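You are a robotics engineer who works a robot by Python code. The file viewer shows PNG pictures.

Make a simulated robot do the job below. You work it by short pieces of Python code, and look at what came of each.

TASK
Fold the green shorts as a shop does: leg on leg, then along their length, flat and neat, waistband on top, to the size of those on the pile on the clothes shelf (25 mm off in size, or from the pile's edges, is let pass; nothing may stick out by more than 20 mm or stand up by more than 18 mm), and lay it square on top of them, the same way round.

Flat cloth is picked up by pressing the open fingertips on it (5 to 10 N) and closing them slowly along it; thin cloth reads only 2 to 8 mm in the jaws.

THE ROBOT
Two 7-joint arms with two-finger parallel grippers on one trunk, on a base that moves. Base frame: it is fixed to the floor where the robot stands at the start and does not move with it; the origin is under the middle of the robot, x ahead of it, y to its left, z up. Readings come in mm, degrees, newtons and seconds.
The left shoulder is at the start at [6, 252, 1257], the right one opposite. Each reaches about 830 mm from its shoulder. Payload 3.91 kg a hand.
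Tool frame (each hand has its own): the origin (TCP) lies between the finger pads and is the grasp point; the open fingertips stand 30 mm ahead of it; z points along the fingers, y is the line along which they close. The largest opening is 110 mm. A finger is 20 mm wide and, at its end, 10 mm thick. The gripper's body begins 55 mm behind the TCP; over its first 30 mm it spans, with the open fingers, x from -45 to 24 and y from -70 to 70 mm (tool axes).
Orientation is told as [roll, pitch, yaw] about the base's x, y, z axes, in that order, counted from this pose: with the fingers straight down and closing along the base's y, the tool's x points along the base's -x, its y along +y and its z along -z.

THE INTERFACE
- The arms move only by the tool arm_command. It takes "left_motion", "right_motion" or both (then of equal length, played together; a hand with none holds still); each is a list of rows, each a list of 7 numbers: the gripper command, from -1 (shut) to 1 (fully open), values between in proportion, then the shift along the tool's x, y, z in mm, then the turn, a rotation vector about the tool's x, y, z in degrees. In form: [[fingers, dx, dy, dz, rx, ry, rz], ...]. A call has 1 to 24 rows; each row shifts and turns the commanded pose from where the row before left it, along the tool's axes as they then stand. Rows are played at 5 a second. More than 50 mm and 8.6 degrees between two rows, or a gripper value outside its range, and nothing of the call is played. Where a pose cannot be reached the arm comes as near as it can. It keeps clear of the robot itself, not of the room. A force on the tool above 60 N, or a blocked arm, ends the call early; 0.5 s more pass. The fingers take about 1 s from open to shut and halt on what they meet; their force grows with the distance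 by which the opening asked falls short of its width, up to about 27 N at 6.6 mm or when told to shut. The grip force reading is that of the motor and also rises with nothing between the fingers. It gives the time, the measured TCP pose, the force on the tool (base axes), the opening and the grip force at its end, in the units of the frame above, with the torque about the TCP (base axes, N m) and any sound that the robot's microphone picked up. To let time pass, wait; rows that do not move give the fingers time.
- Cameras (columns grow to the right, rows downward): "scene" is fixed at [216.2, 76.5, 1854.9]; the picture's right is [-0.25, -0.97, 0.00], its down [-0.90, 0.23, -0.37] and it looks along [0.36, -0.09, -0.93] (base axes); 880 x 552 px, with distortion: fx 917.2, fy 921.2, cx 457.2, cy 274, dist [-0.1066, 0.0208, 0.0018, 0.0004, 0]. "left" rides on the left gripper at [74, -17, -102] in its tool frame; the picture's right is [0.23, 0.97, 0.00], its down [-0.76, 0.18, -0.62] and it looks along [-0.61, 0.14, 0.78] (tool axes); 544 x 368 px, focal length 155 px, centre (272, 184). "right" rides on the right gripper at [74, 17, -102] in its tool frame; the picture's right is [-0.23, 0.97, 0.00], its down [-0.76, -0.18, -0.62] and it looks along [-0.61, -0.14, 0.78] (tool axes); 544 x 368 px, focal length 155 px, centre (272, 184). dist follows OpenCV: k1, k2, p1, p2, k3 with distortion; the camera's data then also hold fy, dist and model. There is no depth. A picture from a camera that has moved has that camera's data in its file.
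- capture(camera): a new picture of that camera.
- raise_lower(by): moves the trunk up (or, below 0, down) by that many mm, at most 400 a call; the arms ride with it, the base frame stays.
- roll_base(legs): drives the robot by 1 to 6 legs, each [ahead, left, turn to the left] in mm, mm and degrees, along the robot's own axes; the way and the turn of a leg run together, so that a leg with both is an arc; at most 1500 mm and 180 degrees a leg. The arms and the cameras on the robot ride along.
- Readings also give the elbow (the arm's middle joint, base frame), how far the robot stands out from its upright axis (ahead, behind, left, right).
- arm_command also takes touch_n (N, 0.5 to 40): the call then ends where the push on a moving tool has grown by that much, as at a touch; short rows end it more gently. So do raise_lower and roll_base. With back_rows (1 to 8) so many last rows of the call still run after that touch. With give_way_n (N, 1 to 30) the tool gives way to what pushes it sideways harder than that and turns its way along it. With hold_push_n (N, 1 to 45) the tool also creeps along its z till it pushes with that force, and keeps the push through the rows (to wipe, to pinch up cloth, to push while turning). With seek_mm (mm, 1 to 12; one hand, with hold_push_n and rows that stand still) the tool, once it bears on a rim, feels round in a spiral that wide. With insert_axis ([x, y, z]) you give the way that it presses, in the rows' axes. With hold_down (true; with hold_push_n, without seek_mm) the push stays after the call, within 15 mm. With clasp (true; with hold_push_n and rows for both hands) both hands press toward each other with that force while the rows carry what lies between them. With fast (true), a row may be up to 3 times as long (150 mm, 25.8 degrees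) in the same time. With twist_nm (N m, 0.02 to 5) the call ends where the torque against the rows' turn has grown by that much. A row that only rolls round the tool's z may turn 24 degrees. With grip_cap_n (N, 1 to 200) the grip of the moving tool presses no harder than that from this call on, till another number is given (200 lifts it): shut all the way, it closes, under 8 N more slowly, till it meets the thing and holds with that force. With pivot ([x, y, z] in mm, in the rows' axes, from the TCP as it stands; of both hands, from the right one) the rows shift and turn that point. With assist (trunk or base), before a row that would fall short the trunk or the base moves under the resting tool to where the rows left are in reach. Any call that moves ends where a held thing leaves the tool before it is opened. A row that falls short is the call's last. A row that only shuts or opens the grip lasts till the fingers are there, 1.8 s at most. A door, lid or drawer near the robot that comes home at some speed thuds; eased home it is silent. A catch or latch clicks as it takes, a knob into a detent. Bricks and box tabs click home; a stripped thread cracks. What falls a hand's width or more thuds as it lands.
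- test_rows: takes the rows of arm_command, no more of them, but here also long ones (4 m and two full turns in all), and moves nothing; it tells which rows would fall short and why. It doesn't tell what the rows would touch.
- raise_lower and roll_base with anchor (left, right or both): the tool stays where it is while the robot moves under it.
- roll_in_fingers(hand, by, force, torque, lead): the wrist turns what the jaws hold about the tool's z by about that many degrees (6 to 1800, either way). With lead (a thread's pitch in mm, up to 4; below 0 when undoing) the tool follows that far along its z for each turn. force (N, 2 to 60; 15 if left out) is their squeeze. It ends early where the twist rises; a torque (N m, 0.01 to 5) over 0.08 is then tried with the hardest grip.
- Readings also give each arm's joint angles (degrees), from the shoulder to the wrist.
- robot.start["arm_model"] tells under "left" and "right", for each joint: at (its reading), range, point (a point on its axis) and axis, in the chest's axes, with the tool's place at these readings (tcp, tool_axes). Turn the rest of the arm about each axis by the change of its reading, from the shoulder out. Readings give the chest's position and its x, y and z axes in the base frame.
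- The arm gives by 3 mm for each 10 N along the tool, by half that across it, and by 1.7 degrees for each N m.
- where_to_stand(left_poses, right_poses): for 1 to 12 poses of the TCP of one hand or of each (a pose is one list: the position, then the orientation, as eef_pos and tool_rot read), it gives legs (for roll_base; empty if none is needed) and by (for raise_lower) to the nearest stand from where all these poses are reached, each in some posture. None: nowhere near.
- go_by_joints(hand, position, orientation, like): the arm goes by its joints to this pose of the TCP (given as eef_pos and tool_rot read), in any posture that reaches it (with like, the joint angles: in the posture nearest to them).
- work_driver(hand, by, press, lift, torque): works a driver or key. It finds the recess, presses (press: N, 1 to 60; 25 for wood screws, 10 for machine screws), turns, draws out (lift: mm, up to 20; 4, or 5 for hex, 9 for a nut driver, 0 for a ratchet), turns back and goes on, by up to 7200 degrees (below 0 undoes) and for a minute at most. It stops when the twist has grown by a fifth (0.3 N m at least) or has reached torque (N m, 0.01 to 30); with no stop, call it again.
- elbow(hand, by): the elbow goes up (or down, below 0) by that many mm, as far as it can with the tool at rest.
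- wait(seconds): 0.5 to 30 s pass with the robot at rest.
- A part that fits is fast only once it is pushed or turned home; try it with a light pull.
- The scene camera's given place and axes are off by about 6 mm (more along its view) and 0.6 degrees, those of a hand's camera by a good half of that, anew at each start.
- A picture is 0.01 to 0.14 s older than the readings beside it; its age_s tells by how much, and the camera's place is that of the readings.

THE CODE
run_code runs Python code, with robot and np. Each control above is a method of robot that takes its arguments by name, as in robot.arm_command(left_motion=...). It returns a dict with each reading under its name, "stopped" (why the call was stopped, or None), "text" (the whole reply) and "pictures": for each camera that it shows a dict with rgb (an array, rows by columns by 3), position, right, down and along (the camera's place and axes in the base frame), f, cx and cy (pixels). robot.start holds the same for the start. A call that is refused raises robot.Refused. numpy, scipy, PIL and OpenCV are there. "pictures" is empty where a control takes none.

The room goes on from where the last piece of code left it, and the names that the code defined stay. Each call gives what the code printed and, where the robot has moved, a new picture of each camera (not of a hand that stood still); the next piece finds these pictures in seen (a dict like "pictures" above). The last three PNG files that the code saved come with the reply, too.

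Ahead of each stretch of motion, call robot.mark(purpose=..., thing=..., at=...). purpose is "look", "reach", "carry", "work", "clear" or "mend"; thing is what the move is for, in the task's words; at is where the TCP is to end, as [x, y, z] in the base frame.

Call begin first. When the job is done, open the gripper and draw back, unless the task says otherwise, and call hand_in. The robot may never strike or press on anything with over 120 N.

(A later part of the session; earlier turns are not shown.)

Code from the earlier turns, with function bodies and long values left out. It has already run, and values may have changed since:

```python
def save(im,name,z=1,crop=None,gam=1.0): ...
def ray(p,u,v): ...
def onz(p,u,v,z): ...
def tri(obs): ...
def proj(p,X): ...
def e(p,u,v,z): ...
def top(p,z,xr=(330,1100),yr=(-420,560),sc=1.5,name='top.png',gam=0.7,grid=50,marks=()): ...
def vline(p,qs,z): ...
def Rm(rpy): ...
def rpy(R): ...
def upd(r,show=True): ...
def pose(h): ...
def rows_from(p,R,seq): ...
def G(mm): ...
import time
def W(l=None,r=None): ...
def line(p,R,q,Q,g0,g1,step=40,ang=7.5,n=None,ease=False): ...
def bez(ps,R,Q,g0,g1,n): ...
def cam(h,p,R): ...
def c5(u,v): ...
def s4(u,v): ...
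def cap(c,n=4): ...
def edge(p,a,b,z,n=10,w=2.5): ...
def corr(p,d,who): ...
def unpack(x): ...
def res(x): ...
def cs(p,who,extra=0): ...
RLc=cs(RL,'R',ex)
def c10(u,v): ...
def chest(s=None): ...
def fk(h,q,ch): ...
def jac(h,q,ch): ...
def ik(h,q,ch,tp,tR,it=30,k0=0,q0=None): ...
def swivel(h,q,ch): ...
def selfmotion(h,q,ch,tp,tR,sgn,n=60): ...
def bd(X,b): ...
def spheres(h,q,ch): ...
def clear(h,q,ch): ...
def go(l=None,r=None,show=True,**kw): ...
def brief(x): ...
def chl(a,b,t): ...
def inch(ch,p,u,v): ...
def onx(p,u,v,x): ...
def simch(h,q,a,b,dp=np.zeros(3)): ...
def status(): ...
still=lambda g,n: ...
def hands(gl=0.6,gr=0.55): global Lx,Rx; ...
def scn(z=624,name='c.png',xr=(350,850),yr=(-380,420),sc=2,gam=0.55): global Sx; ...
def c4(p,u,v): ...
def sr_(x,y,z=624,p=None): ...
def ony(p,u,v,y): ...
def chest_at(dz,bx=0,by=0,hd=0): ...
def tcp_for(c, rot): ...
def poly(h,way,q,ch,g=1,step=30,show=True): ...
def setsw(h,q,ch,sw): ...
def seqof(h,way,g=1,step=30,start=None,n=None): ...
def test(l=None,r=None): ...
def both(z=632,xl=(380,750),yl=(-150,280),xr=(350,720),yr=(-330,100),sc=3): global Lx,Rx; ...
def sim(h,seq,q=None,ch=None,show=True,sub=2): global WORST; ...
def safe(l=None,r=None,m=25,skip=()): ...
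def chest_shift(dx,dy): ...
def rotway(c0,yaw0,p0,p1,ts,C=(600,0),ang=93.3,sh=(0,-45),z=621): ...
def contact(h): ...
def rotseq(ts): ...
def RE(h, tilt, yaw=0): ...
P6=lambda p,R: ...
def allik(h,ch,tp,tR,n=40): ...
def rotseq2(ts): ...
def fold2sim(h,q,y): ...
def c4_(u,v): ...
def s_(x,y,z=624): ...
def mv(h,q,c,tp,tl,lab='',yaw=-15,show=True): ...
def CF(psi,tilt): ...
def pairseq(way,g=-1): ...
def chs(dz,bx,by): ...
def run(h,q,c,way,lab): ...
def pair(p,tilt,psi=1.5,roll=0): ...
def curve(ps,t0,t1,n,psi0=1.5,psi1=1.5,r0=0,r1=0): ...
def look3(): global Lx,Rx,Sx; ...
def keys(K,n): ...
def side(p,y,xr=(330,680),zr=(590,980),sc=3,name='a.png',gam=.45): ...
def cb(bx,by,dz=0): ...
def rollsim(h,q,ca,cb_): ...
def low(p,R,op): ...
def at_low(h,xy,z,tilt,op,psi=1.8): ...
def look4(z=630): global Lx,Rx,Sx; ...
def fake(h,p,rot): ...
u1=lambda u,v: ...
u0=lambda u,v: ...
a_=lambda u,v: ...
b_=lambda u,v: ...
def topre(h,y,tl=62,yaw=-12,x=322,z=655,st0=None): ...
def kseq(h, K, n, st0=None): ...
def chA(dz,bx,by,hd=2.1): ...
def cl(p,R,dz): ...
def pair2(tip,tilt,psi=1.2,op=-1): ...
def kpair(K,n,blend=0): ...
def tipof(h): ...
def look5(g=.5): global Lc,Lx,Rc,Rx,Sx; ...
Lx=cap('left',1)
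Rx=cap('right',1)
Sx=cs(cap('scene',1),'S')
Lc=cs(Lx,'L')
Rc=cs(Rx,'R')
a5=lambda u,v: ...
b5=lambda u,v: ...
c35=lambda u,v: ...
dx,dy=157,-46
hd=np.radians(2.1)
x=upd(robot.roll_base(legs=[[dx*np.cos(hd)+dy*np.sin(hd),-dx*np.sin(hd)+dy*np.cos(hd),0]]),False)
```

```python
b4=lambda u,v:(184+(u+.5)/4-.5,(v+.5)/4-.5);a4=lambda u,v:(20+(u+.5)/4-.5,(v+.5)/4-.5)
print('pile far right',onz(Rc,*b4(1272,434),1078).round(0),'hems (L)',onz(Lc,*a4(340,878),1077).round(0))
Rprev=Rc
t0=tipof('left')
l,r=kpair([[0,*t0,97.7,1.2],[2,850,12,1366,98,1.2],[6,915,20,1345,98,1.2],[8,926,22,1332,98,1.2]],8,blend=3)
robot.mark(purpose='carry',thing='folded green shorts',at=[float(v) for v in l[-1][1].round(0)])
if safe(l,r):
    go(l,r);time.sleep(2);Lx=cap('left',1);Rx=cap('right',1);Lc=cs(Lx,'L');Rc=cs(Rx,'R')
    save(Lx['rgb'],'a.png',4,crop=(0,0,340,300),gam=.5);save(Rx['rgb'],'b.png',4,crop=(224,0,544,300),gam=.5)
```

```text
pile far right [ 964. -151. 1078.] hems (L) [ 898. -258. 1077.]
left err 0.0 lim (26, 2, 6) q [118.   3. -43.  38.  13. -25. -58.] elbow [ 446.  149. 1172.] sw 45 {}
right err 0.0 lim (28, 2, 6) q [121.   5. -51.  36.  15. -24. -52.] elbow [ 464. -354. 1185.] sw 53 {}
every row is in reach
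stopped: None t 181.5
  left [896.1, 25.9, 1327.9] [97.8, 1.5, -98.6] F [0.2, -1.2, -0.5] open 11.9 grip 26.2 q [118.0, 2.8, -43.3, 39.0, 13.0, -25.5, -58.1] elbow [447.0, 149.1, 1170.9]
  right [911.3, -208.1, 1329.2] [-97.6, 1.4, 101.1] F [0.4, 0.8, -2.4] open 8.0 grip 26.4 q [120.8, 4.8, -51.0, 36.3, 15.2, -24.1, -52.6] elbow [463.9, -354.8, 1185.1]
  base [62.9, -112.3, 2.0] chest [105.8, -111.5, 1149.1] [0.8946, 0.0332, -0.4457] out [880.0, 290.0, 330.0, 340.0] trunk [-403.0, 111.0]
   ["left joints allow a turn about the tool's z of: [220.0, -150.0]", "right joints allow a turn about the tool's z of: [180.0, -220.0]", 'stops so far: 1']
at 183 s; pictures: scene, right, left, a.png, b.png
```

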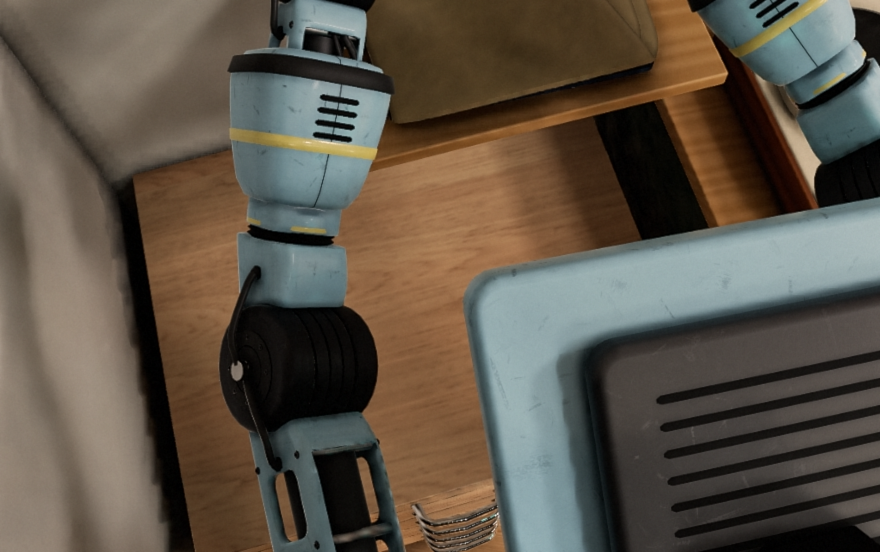

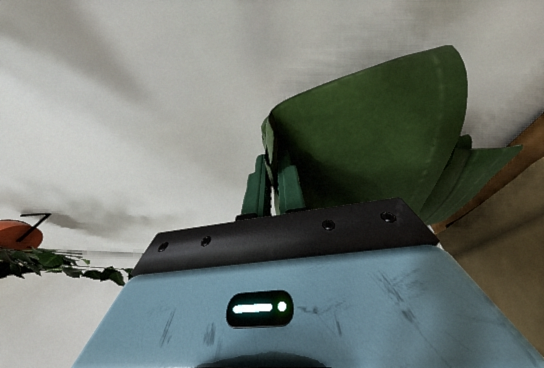

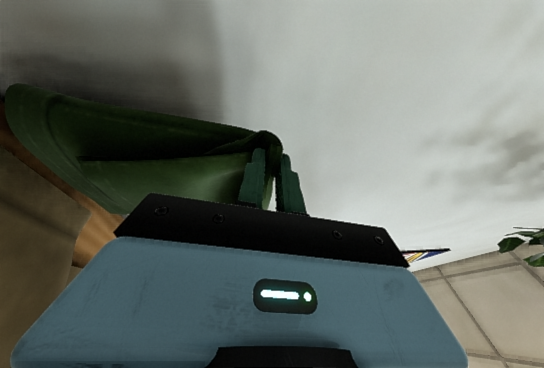

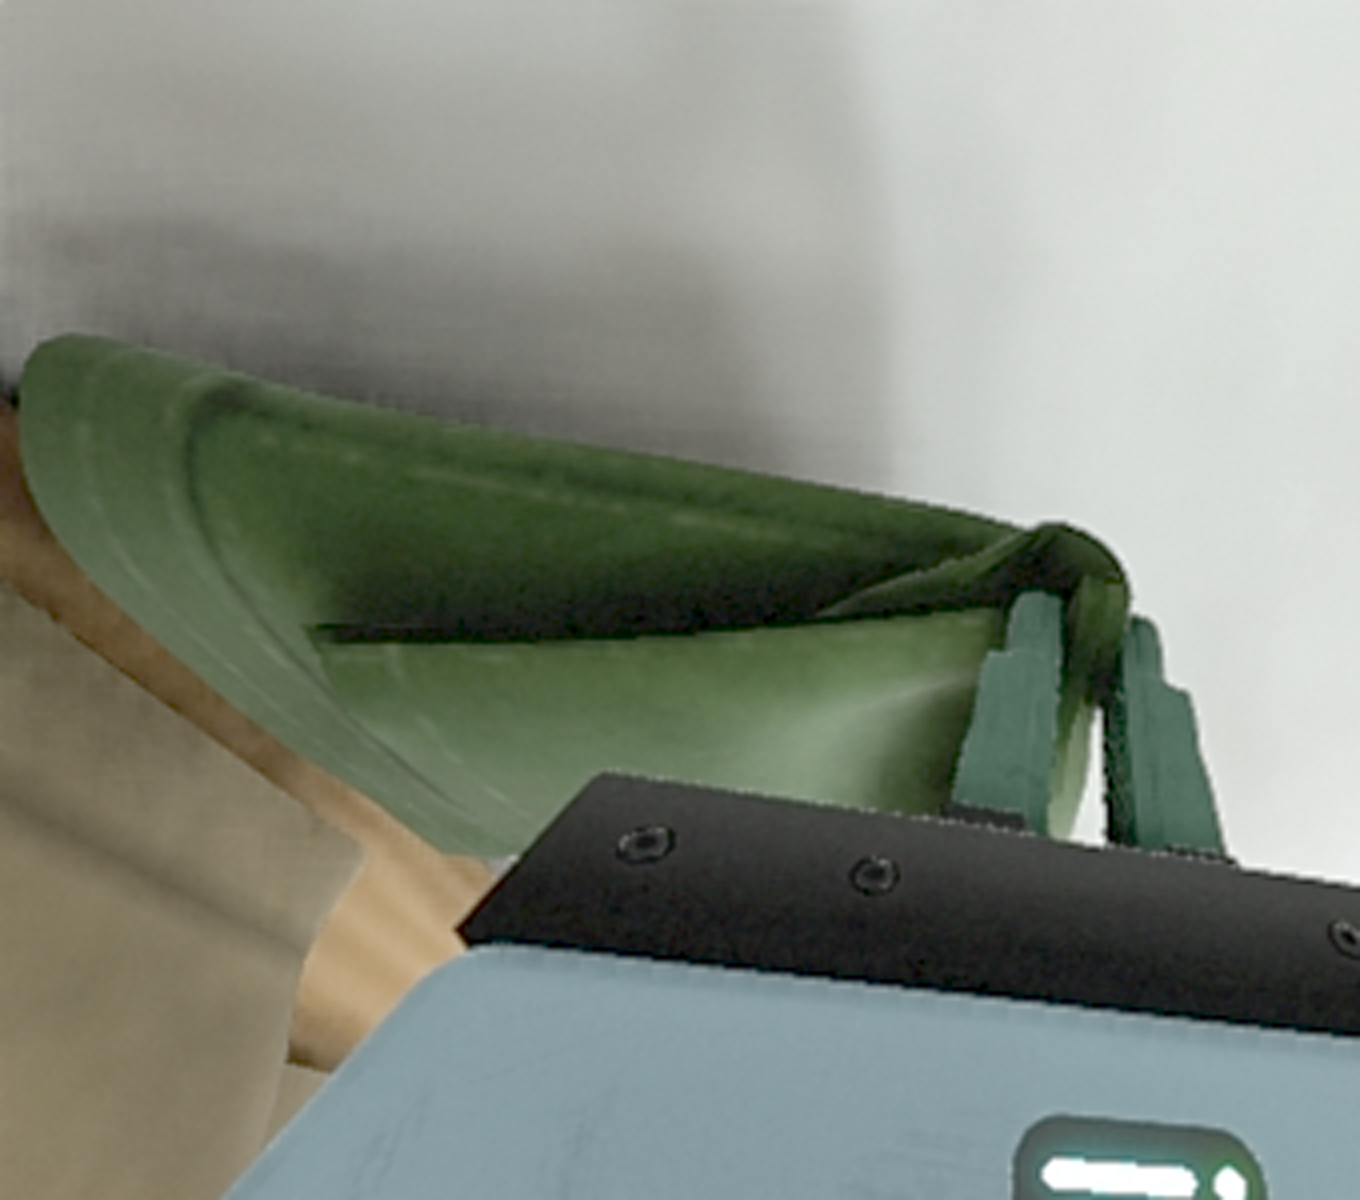

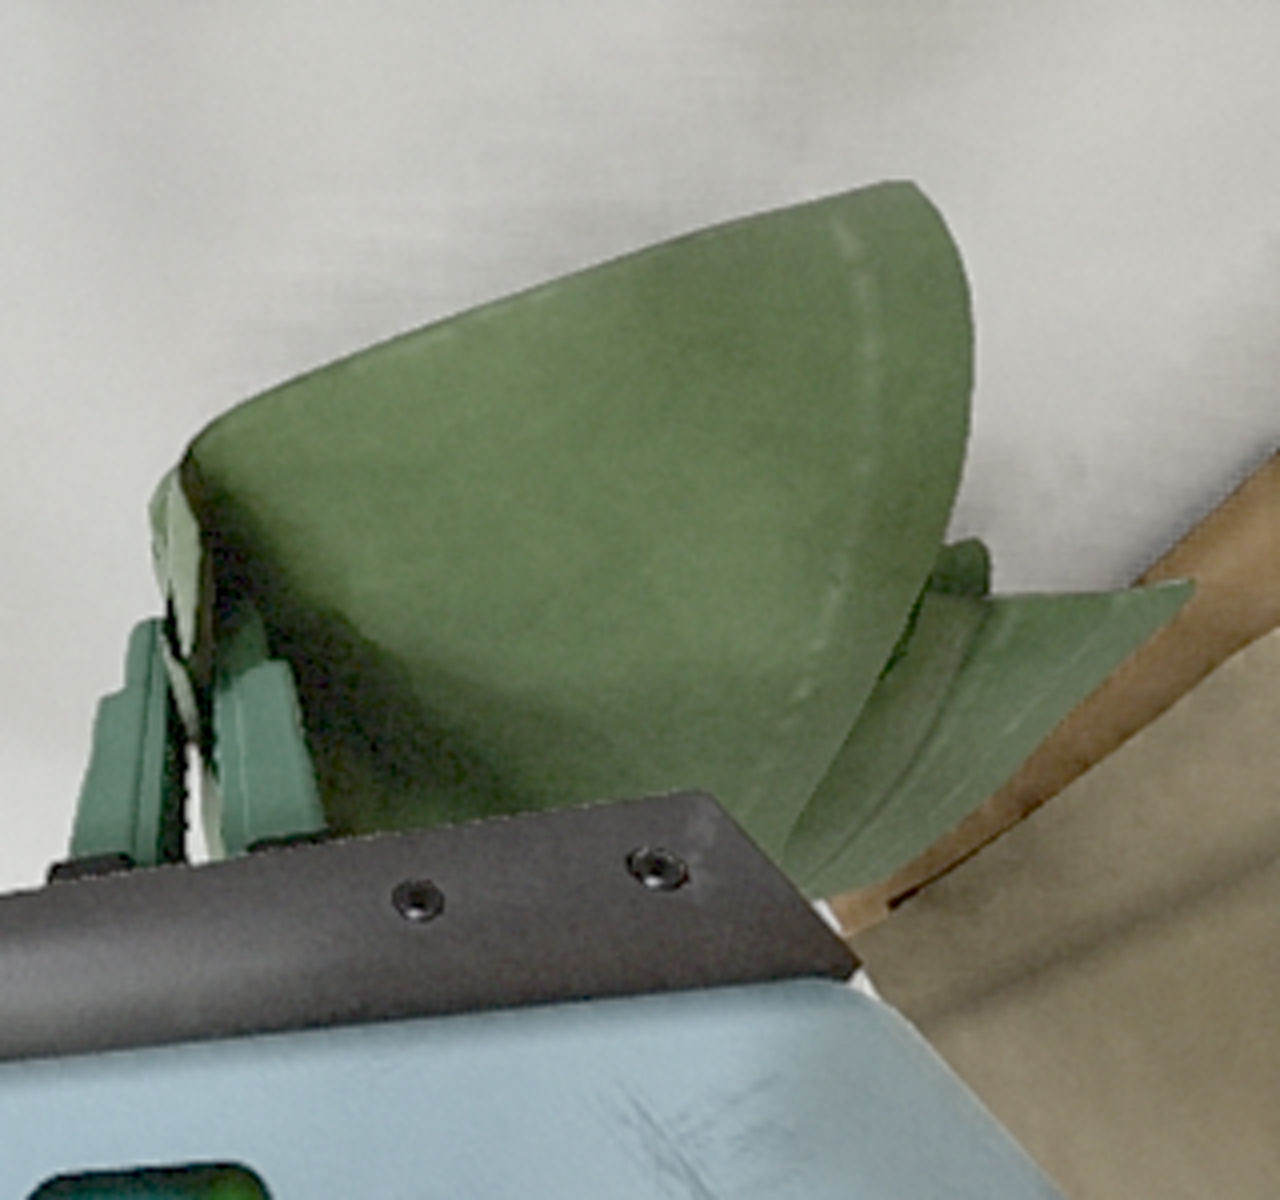

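```python
a0=lambda u,v:((u+.5)/4-.5,(v+.5)/4-.5);b0=lambda u,v:(224+(u+.5)/4-.5,(v+.5)/4-.5)
print('pile far right',tri([(Lc,*a0(365,852)),(Rprev,*b4(1272,434))]),'far left (R)',onz(Rc,*b0(843,935),1078).round(0),'far edge L',onz(Lc,*a0(0,582),1078).round(0))
print('waist corner',tri([(Lc,*a0(442,852)),(Rc,*b0(1195,582))]))
t0=tipof('left')
K=[[0,*t0,97.8,1.2],[2,918,21,1308,98,1.2],[5,901,16,1272,97,1.2],[8,882,11,1240,95,1.2],[11,848,9,1221,92,1.2]]
l,r=kpair(K,11,blend=2)
robot.mark(purpose='carry',thing='folded green shorts onto the pile',at=[682,12,1109])
def look6():
    global Lx,Rx,Lc,Rc
    Lx=cap('left',2);Rx=cap('right',2);Lc=cs(Lx,'L');Rc=cs(Rx,'R')
    save(Lx['rgb'],'a.png',4,crop=(0,0,340,260),gam=.45);save(Rx['rgb'],'b.png',4,crop=(204,0,544,260),gam=.5)
if safe(l,r):
    go(l,r);look6()
```

```text
pile far right (array([ 963.3, -152.4, 1080.6]), [1.0, 1.0]) far left (R) [ 964.   45. 1078.] far edge L [ 960.  -23. 1078.]
waist corner (array([ 970.2, -159.8, 1101.6]), [1.5, 1.5])
left err 0.0 lim (27, 2, 0) q [ 96.  13. -41.  79.   4. -47. -50.] elbow [ 429.  207. 1048.] sw 43 {'pile': (62, 'body', 10)}
right err 0.0 lim (29, 2, 0) q [100.  20. -48.  80.   6. -46. -43.] elbow [ 449. -444. 1068.] sw 52 {'pile': (63, 'body', 10)}
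every row is in reach
stopped: None t 185.8
  left [818.4, 14.1, 1219.6] [92.3, 0.2, -98.9] F [0.5, -1.7, 0.1] open 11.9 grip 27.6 q [96.0, 12.8, -41.1, 79.5, 3.3, -46.8, -49.8] elbow [427.9, 207.2, 1046.9]
  right [833.3, -221.1, 1220.2] [-92.5, 0.2, 101.3] F [0.5, 1.9, -1.6] open 8.0 grip 27.0 q [99.3, 19.8, -47.4, 79.8, 5.6, -45.3, -43.2] elbow [448.1, -443.0, 1065.0]
  base [62.9, -112.2, 2.0] chest [105.6, -111.5, 1149.2] [0.8946, 0.0332, -0.4455] out [800.0, 290.0, 390.0, 420.0] trunk [-403.0, 111.0]
   ["left joints allow a turn about the tool's z of: [220.0, -110.0]", "right joints allow a turn about the tool's z of: [140.0, -220.0]", 'stops so far: 1']
at 186 s; pictures: scene, right, left, a.png, b.png
```

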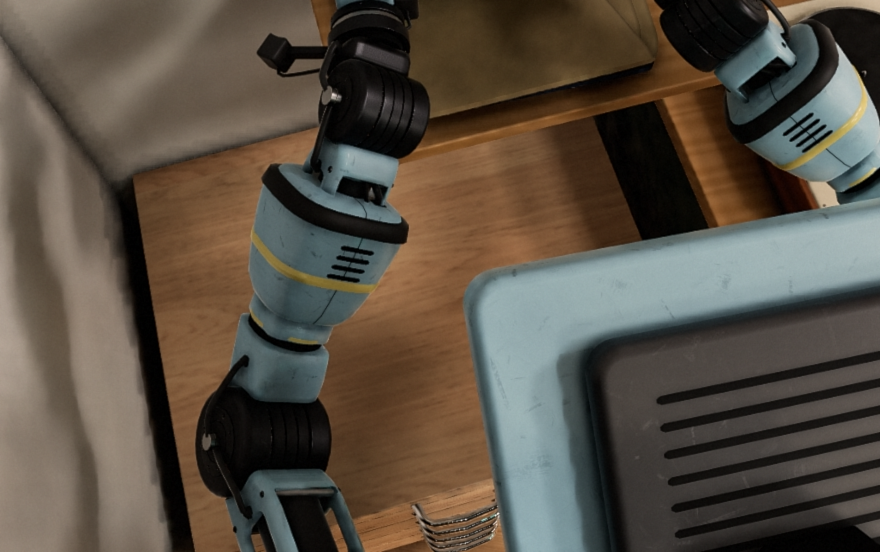

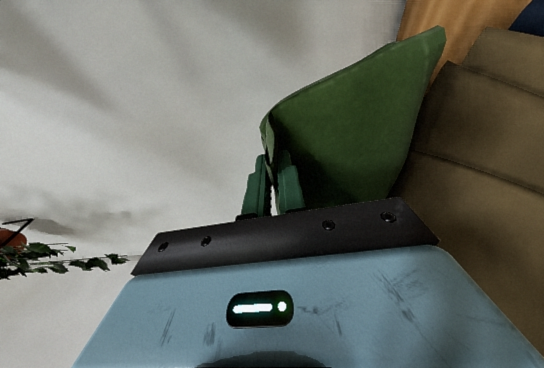

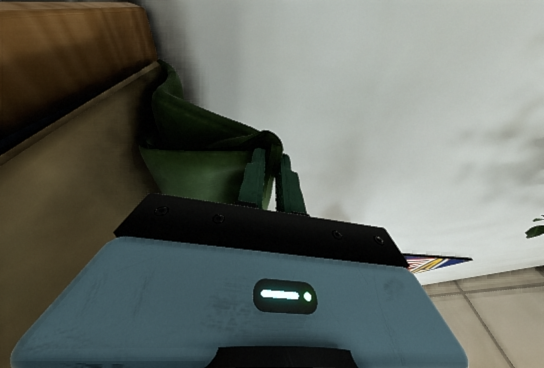

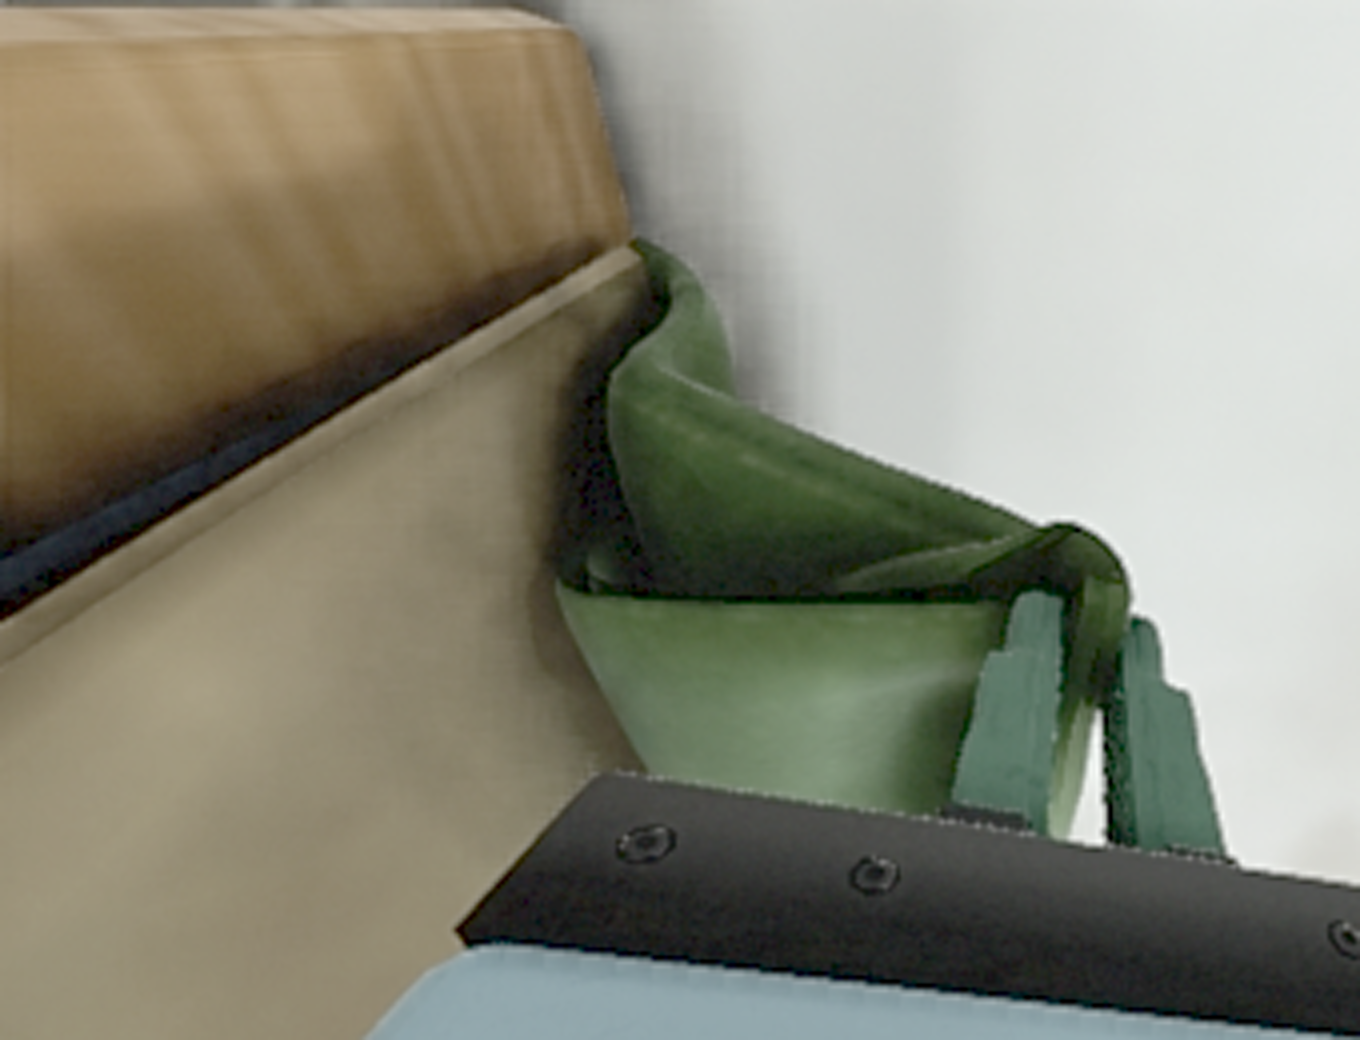

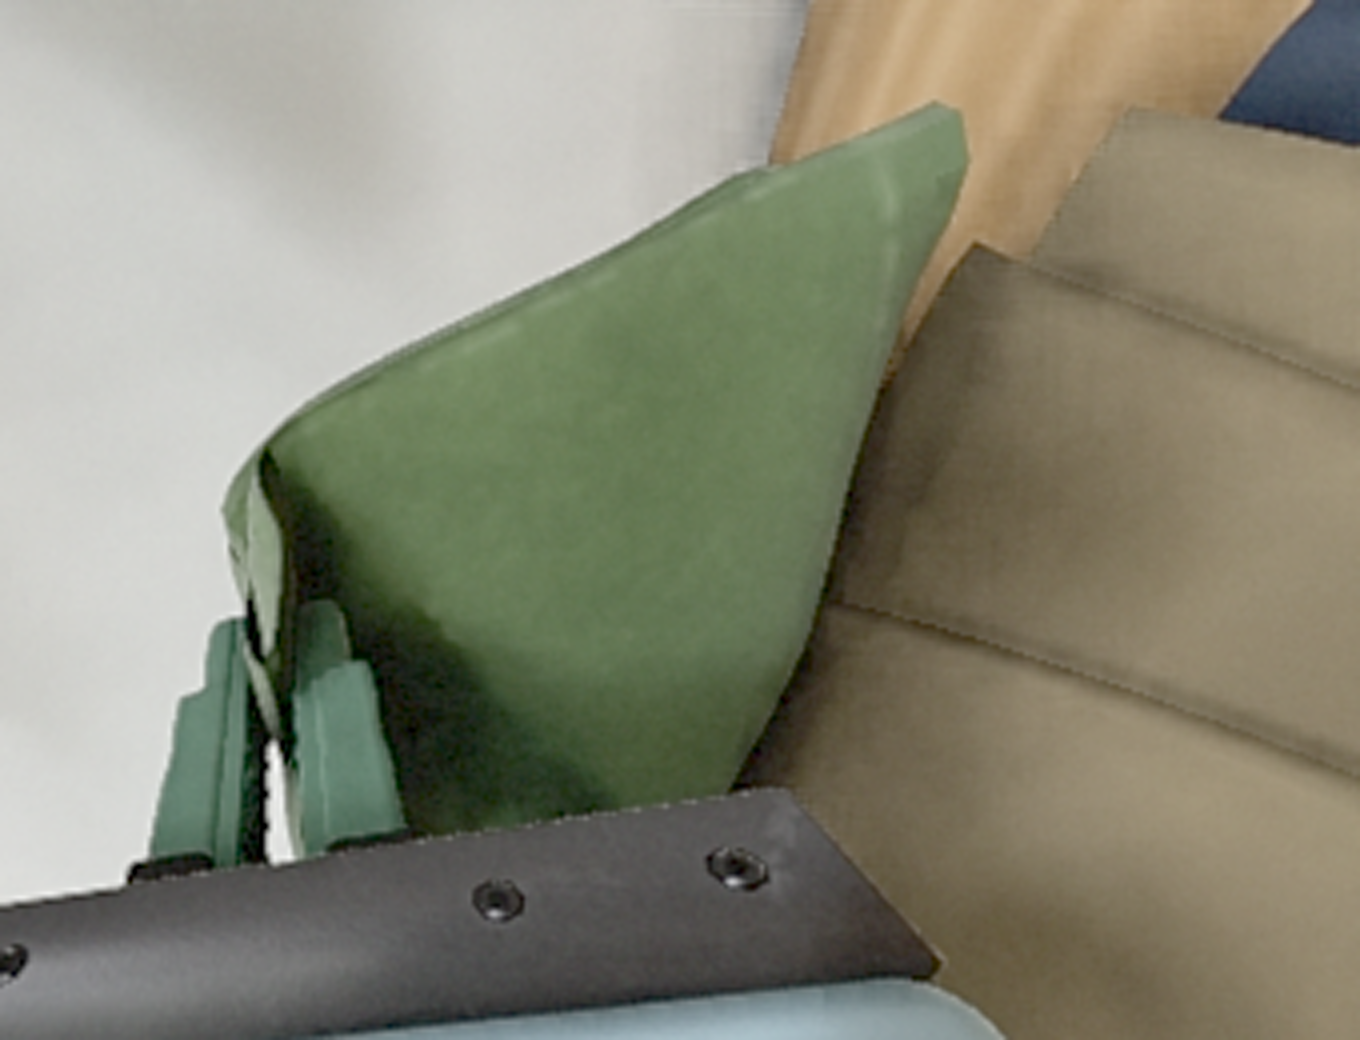

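```python
t0=tipof('left')
K=[[0,*t0,92.3,1.2],[3,812,8,1196,89,1.2],[7,765,7,1152,84,1.2],[10,732,7,1124,81,1.2]]
l,r=kpair(K,10,blend=2)
if safe(l,r):
    go(l,r);look6();scn(1100,'c.png',xr=(640,900),yr=(-330,100),sc=2.8,gam=.5)
```

```text
left err 0.0 lim (34, 4, 9) q [ 81.  21. -42. 110.   5. -70. -46.] elbow [383. 250. 975.] sw 44 {'pile': (20, 'body', 5), 'shelf': (35, 'body', 7)}
right err 0.0 lim (33, 4, 9) q [ 86.  29. -48. 111.   8. -68. -38.] elbow [ 407. -496. 1004.] sw 54 {'pile': (14, 'body', 6), 'shelf': (30, 'body', 7)}
every row is in reach
stopped: None t 188.9
  left [702.6, 11.7, 1129.1] [81.1, -1.4, -98.8] F [1.0, -0.4, 0.2] open 11.5 grip 27.4 q [81.1, 20.8, -41.8, 110.3, 4.7, -69.6, -46.2] elbow [383.1, 250.0, 975.0]
  right [717.6, -222.4, 1127.7] [-80.9, -1.4, 101.0] F [0.8, 0.4, -0.7] open 8.0 grip 27.1 q [86.4, 29.6, -48.6, 110.6, 8.0, -67.8, -37.5] elbow [408.0, -498.0, 1008.0]
  base [63.0, -112.3, 2.0] chest [105.6, -111.6, 1149.6] [0.895, 0.0332, -0.4449] out [690.0, 290.0, 430.0, 470.0] trunk [-403.0, 111.0]
   ["left joints allow a turn about the tool's z of: [220.0, -110.0]", "right joints allow a turn about the tool's z of: [150.0, -220.0]", 'stops so far: 1']
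at 189 s; pictures: scene, right, left, a.png, b.png, c.png
```

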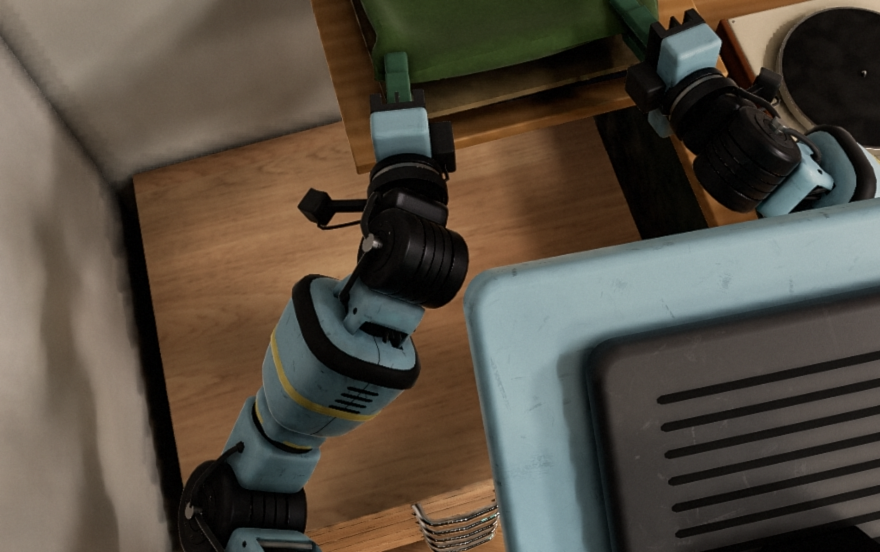

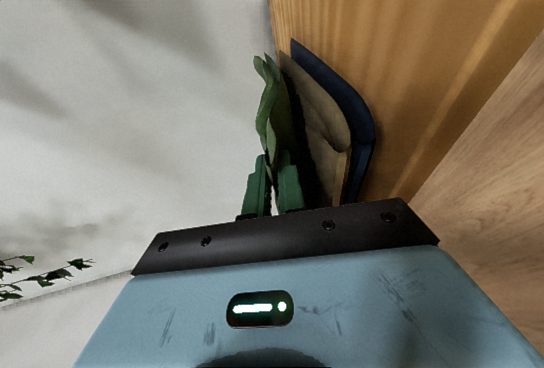

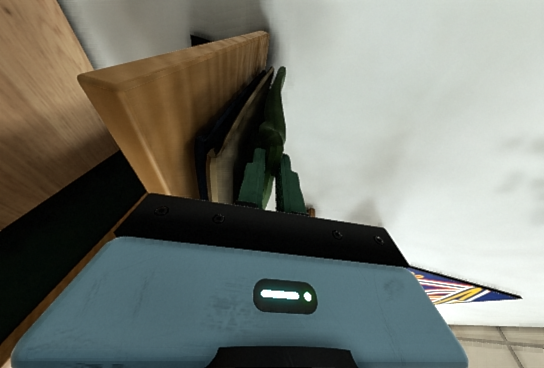

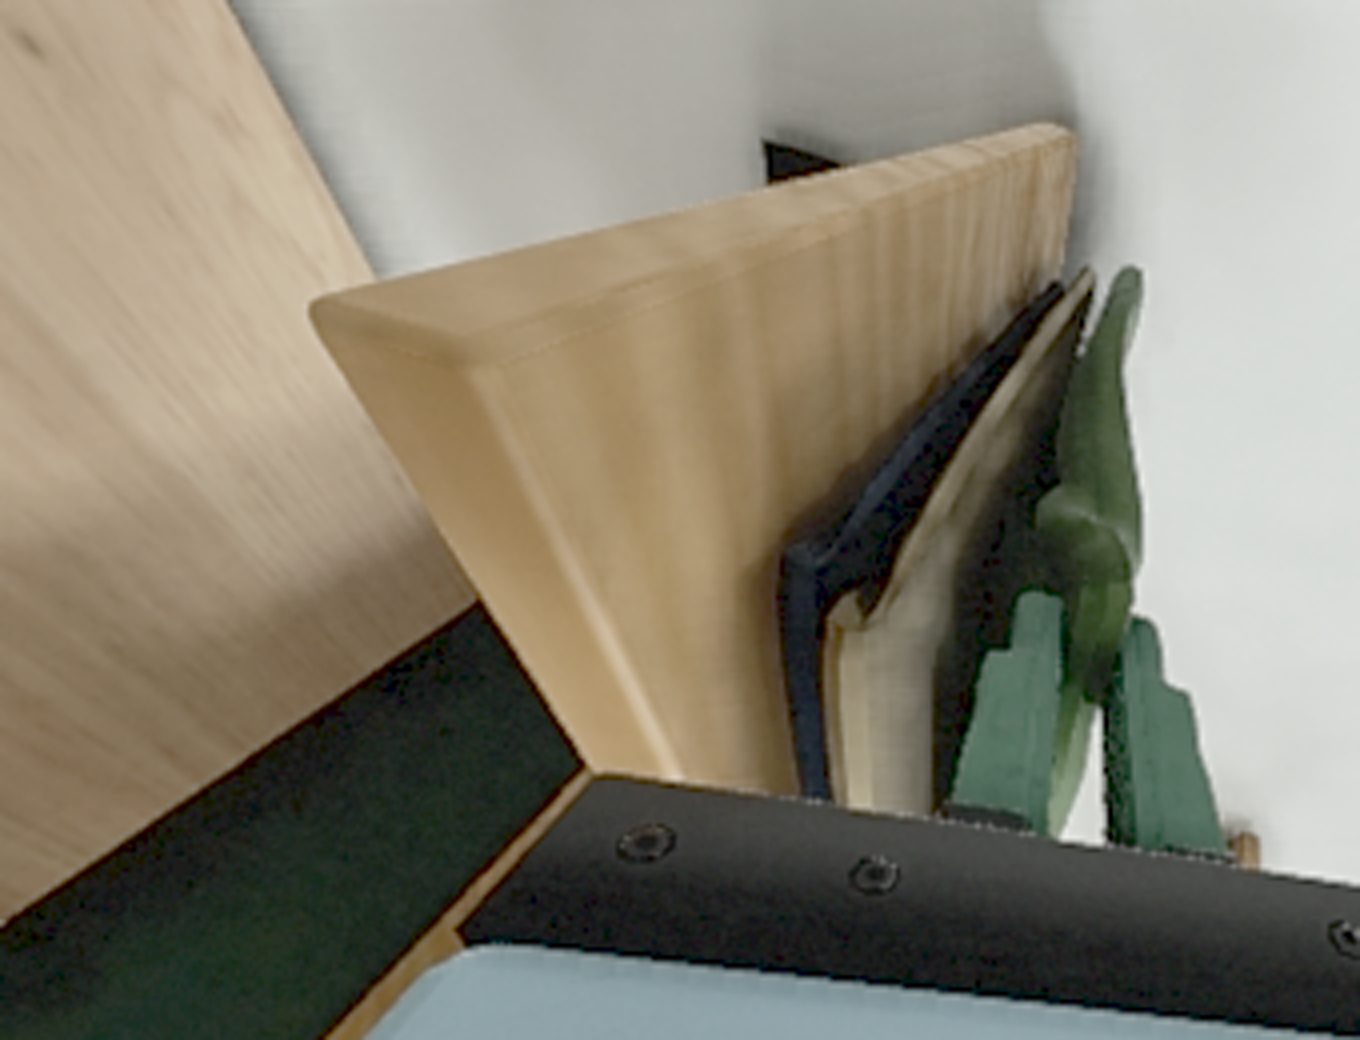

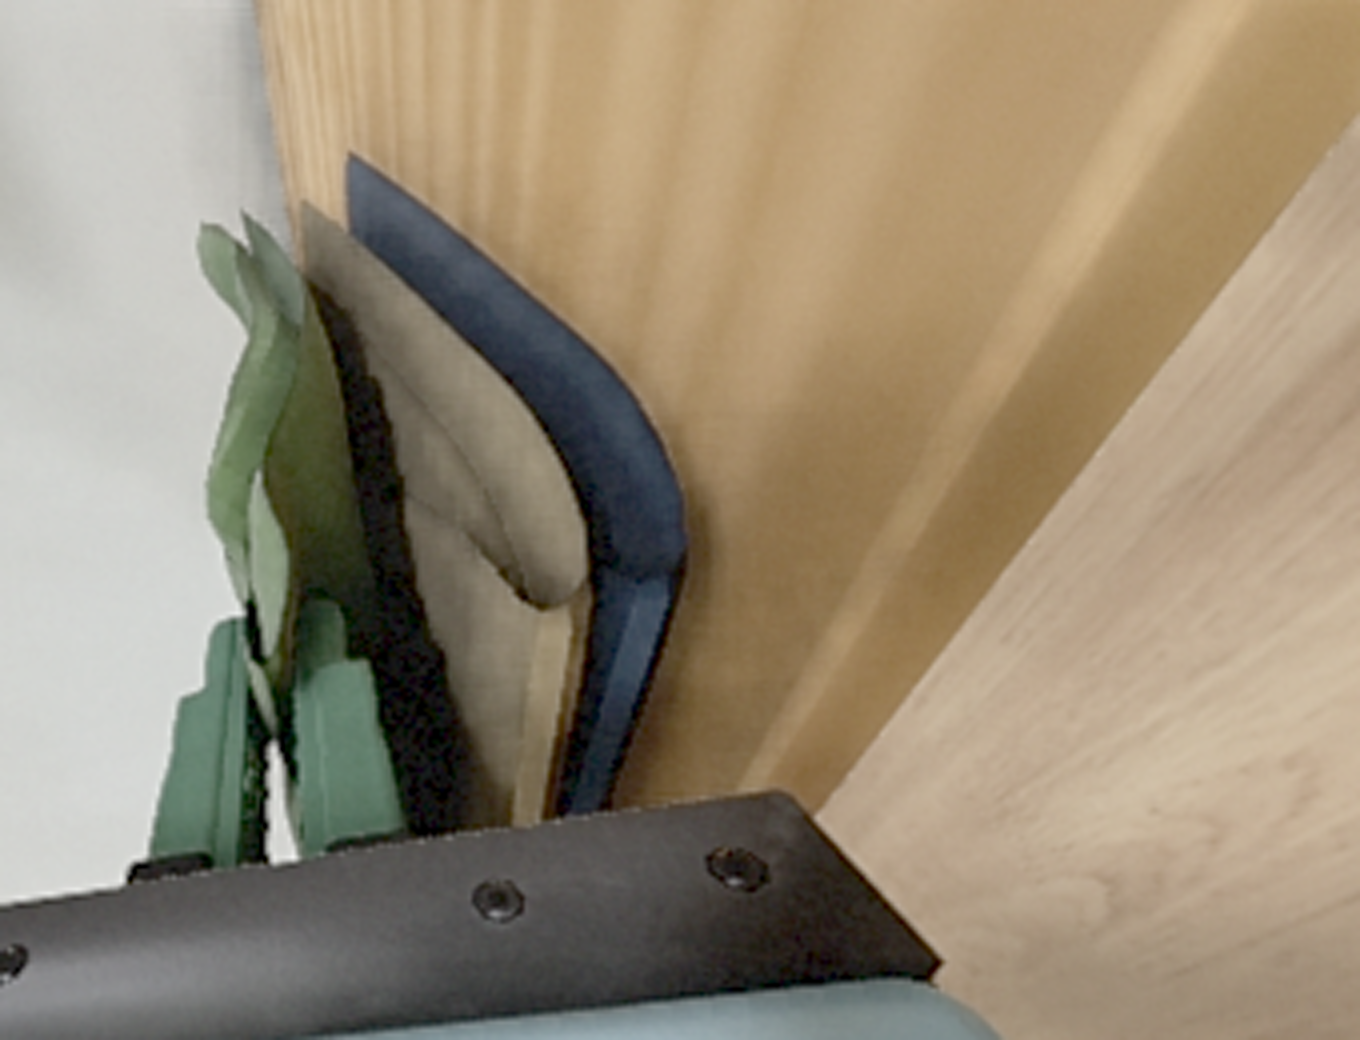

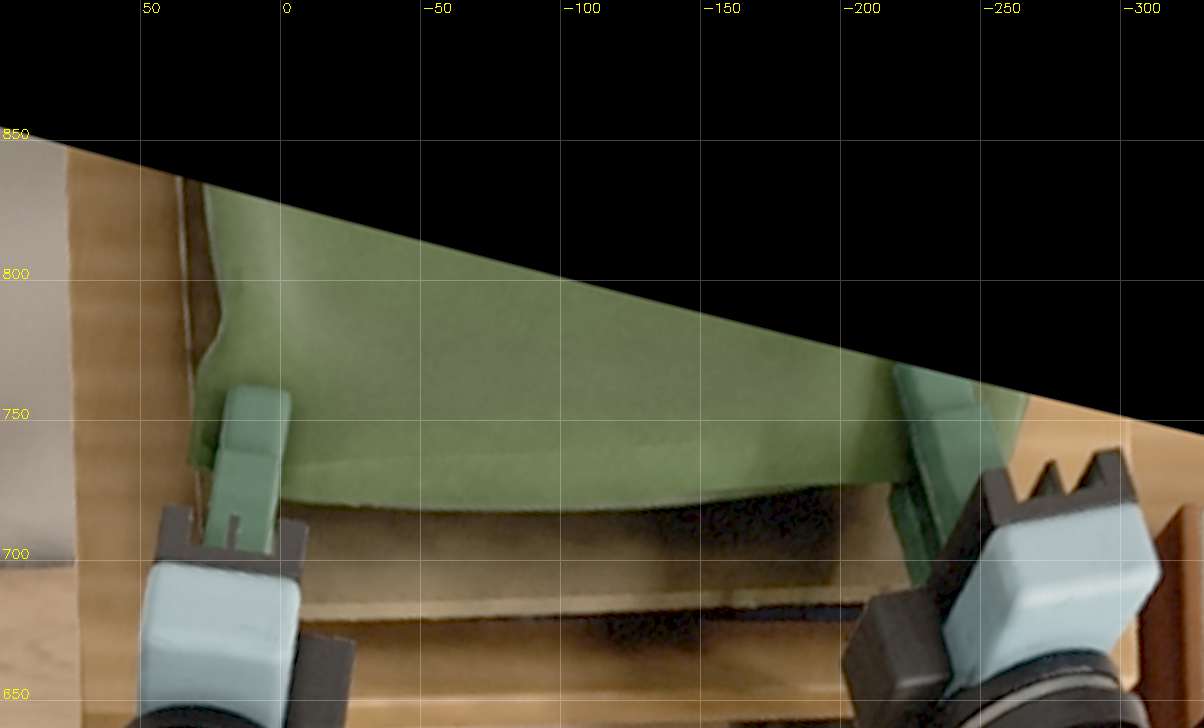

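```python
Lx=cap('left',6);Rx=cap('right',6);Lc=cs(Lx,'L');Rc=cs(Rx,'R');print(Lc['position'],Rc['position'])
save(Lx['rgb'],'a.png',12,crop=(220,25,310,125),gam=.4);save(Rx['rgb'],'b.png',12,crop=(240,30,330,130),gam=.45)
for y in(30,37,44):print(y,'ours',ony(Lc,*a0(1130,266),y).round(0),'pile',ony(Lc,*a0(1089,267),y).round(0))
b6=lambda u,v:(204+(u+.5)/4-.5,(v+.5)/4-.5)
for y in(-255,-262,-270,-276):print(y,'hem low',ony(Rc,*b6(245,211),y).round(0),'hem up',ony(Rc,*b6(204,222),y).round(0),'pile hem',ony(Rc,*b6(303,202),y).round(0))
```

```text
[ 609.73696857  102.46660314 1128.35859282] [ 633.93787247 -315.29866351 1127.13974242]
30 ours [1037.   30. 1087.] pile [1003.   30. 1070.]
37 ours [ 995.   37. 1091.] pile [ 965.   37. 1075.]
44 ours [ 954.   44. 1095.] pile [ 927.   44. 1081.]
-255 hem low [ 988. -255. 1080.] hem up [ 993. -255. 1098.] pile hem [ 969. -255. 1057.]
-262 hem low [ 947. -262. 1085.] hem up [ 952. -262. 1101.] pile hem [ 930. -262. 1065.]
-270 hem low [ 900. -270. 1091.] hem up [ 904. -270. 1105.] pile hem [ 886. -270. 1075.]
-276 hem low [ 865. -276. 1096.] hem up [ 868. -276. 1108.] pile hem [ 852. -276. 1082.]
at 189 s; pictures: a.png, b.png
```

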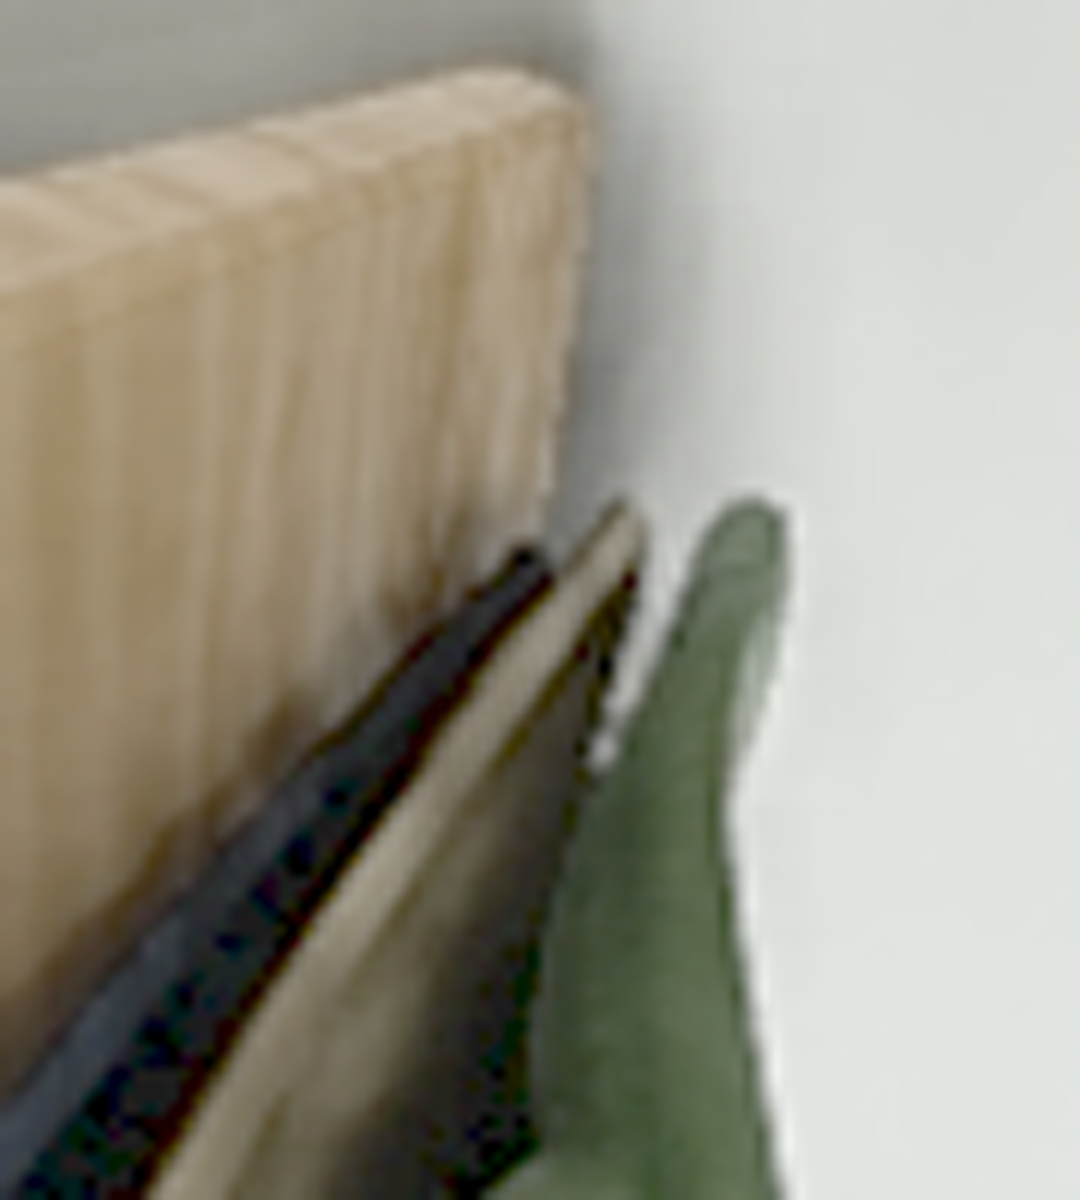

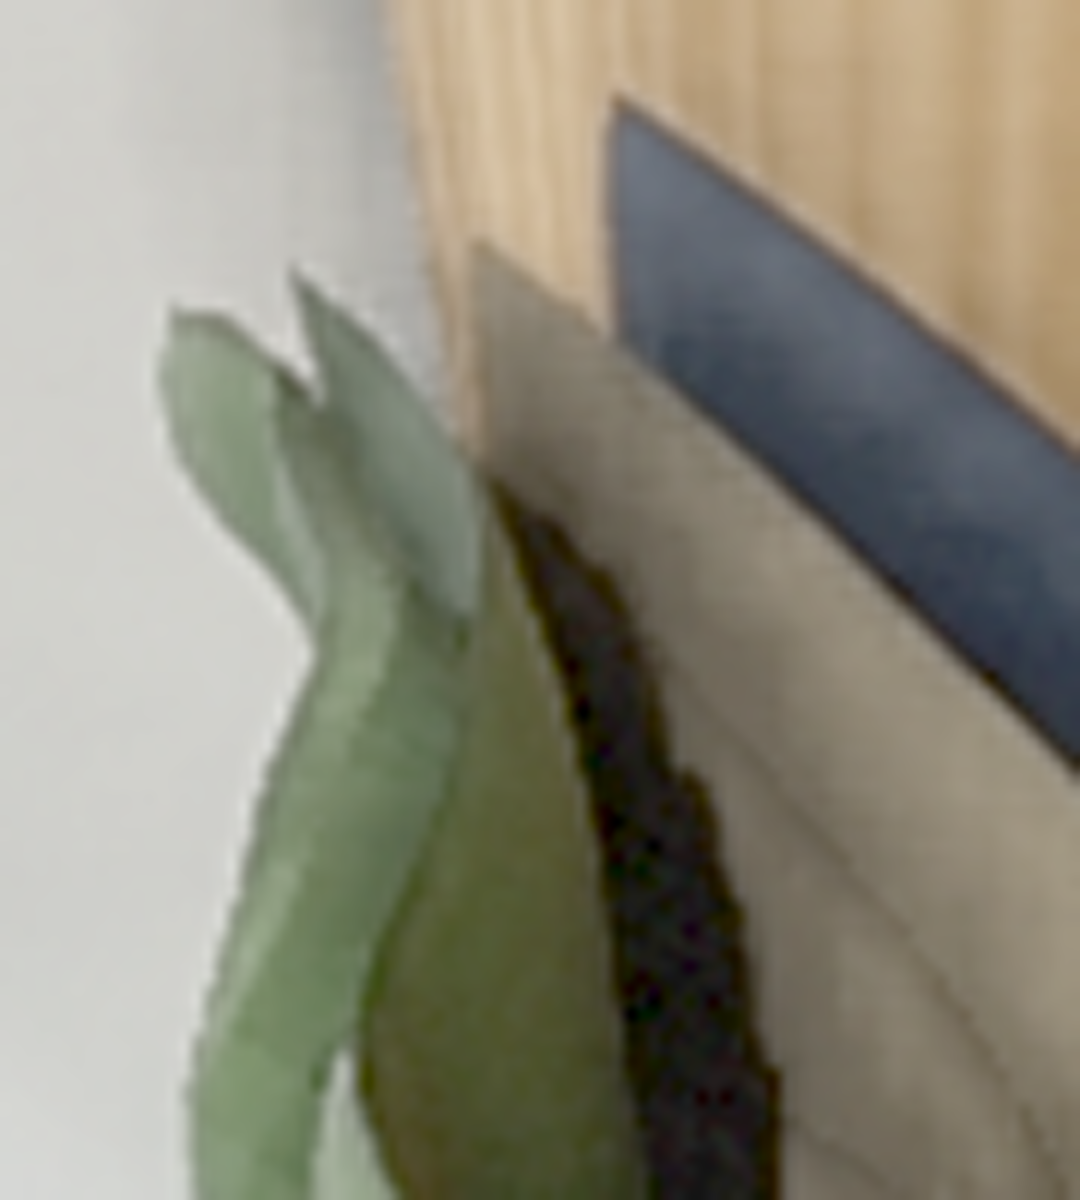

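```python
Lp=fake('left',[818.4,14.1,1219.6],[92.3,0.2,-98.9]);Rp=fake('right',[833.3,-221.1,1220.2],[-92.5,0.2,101.3])
a12=lambda u,v:(220+(u+.5)/12-.5,25+(v+.5)/12-.5);b12=lambda u,v:(240+(u+.5)/12-.5,30+(v+.5)/12-.5)
print('pile corner',tri([(Lc,*a12(622,497)),(Lp,*a0(632,246))]))
print('our waist corner',tri([(Lc,*a12(750,500)),(Lp,*a0(640,240))]),[onz(Lp,*a0(640,240),z).round(0) for z in(1080,1088,1094)])
print('hem left at pause',[onz(Lp,*a0(558,585),z).round(0) for z in(1088,1095)])
print('pile hem corner',tri([(Rc,*b12(478,240)),(Rp,*b6(1128,108))]),'our hem at pause',[onz(Rp,*b6(938,102),z).round(0) for z in(1088,1095,1105)],tri([(Rc,*b12(293,265)),(Rp,*b6(938,102))]))
print('pile top hem',onz(Rp,*b6(975,243),1080).round(0))
side(Lc,30,xr=(680,1020),zr=(1050,1160),sc=4,name='a.png',gam=.4)
```

```text
pile corner (array([ 968.6,   35.7, 1074. ]), [1.0, 1.0])
our waist corner (array([ 928.7,   48.1, 1097.4]), [0.0, 0.0]) [array([ 963.,   39., 1080.]), array([ 947.,   43., 1088.]), array([ 935.,   46., 1094.])]
hem left at pause [array([ 866.,  -16., 1088.]), array([ 857.,   -8., 1095.])]
pile hem corner (array([ 889.1, -270.6, 1073.7]), [0.7, 0.7]) our hem at pause [array([ 910., -273., 1088.]), array([ 900., -276., 1095.]), array([ 886., -279., 1105.])] (array([ 905.6, -272.3, 1091.4]), [2.2, 2.2])
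pile top hem [ 897. -254. 1080.]
at 189 s; pictures: a.png
```

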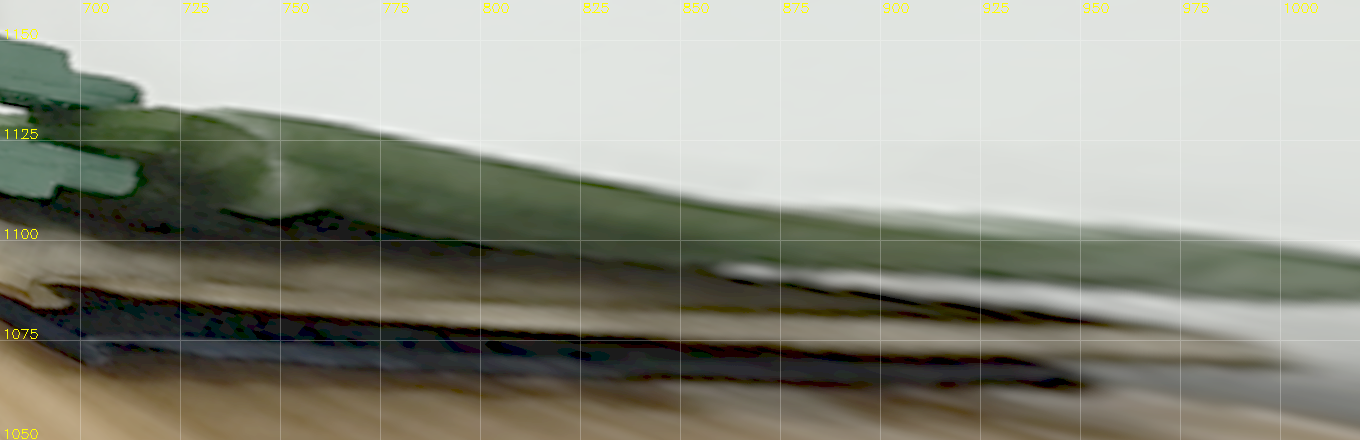

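```python
t0=tipof('left')
l,r=kpair([[0,*t0,81,1.2],[2,722,7,1114,80,1.2],[4,717,7,1107,79,1.1]],4,blend=2)
for s in(l,r): print(low(s[-1][1],s[-1][2],11).round(0))
if safe(l,r,skip=('pile',)):
    go(l,r);Lx=cap('left',4);Rx=cap('right',4);Lc=cs(Lx,'L');Rc=cs(Rx,'R')
    save(Lx['rgb'],'a.png',7,crop=(170,25,330,200),gam=.4);save(Rx['rgb'],'b.png',7,crop=(220,25,390,200),gam=.45);scn(1108,'c.png',xr=(640,900),yr=(-330,100),sc=2.8,gam=.5)
```

```text
[ 716.   17. 1091.]
[ 730. -227. 1090.]
left err 0.0 lim (31, 4, 2) q [ 79.  22. -42. 113.   5. -72. -45.] elbow [375. 254. 966.] sw 44 {'shelf': (45, 'body', 0), 'pile': (52, 'body', 0)}
right err 0.0 lim (30, 4, 3) q [ 84.  31. -49. 114.   8. -70. -36.] elbow [ 401. -503.  999.] sw 55 {'shelf': (37, 'body', 0), 'pile': (44, 'body', 0)}
every row is in reach
stopped: None t 190.3
  left [688.0, 12.2, 1112.9] [78.8, -1.9, -98.7] F [1.0, 0.1, 0.8] open 11.5 grip 26.8 q [79.1, 21.5, -41.9, 113.3, 5.2, -72.4, -45.5] elbow [376.0, 253.9, 967.0]
  right [702.0, -222.3, 1110.4] [-78.9, -1.8, 100.8] F [1.4, 0.0, -0.5] open 8.0 grip 26.6 q [84.3, 30.5, -48.8, 113.9, 7.9, -70.4, -36.5] elbow [400.9, -501.9, 998.9]
  base [63.0, -112.3, 2.0] chest [105.5, -111.6, 1149.7] [0.895, 0.0332, -0.4448] out [670.0, 290.0, 430.0, 480.0] trunk [-403.0, 111.0]
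   ["left joints allow a turn about the tool's z of: [220.0, -110.0]", "right joints allow a turn about the tool's z of: [150.0, -220.0]", 'stops so far: 1']
at 190 s; pictures: scene, right, left, a.png, b.png, c.png
```

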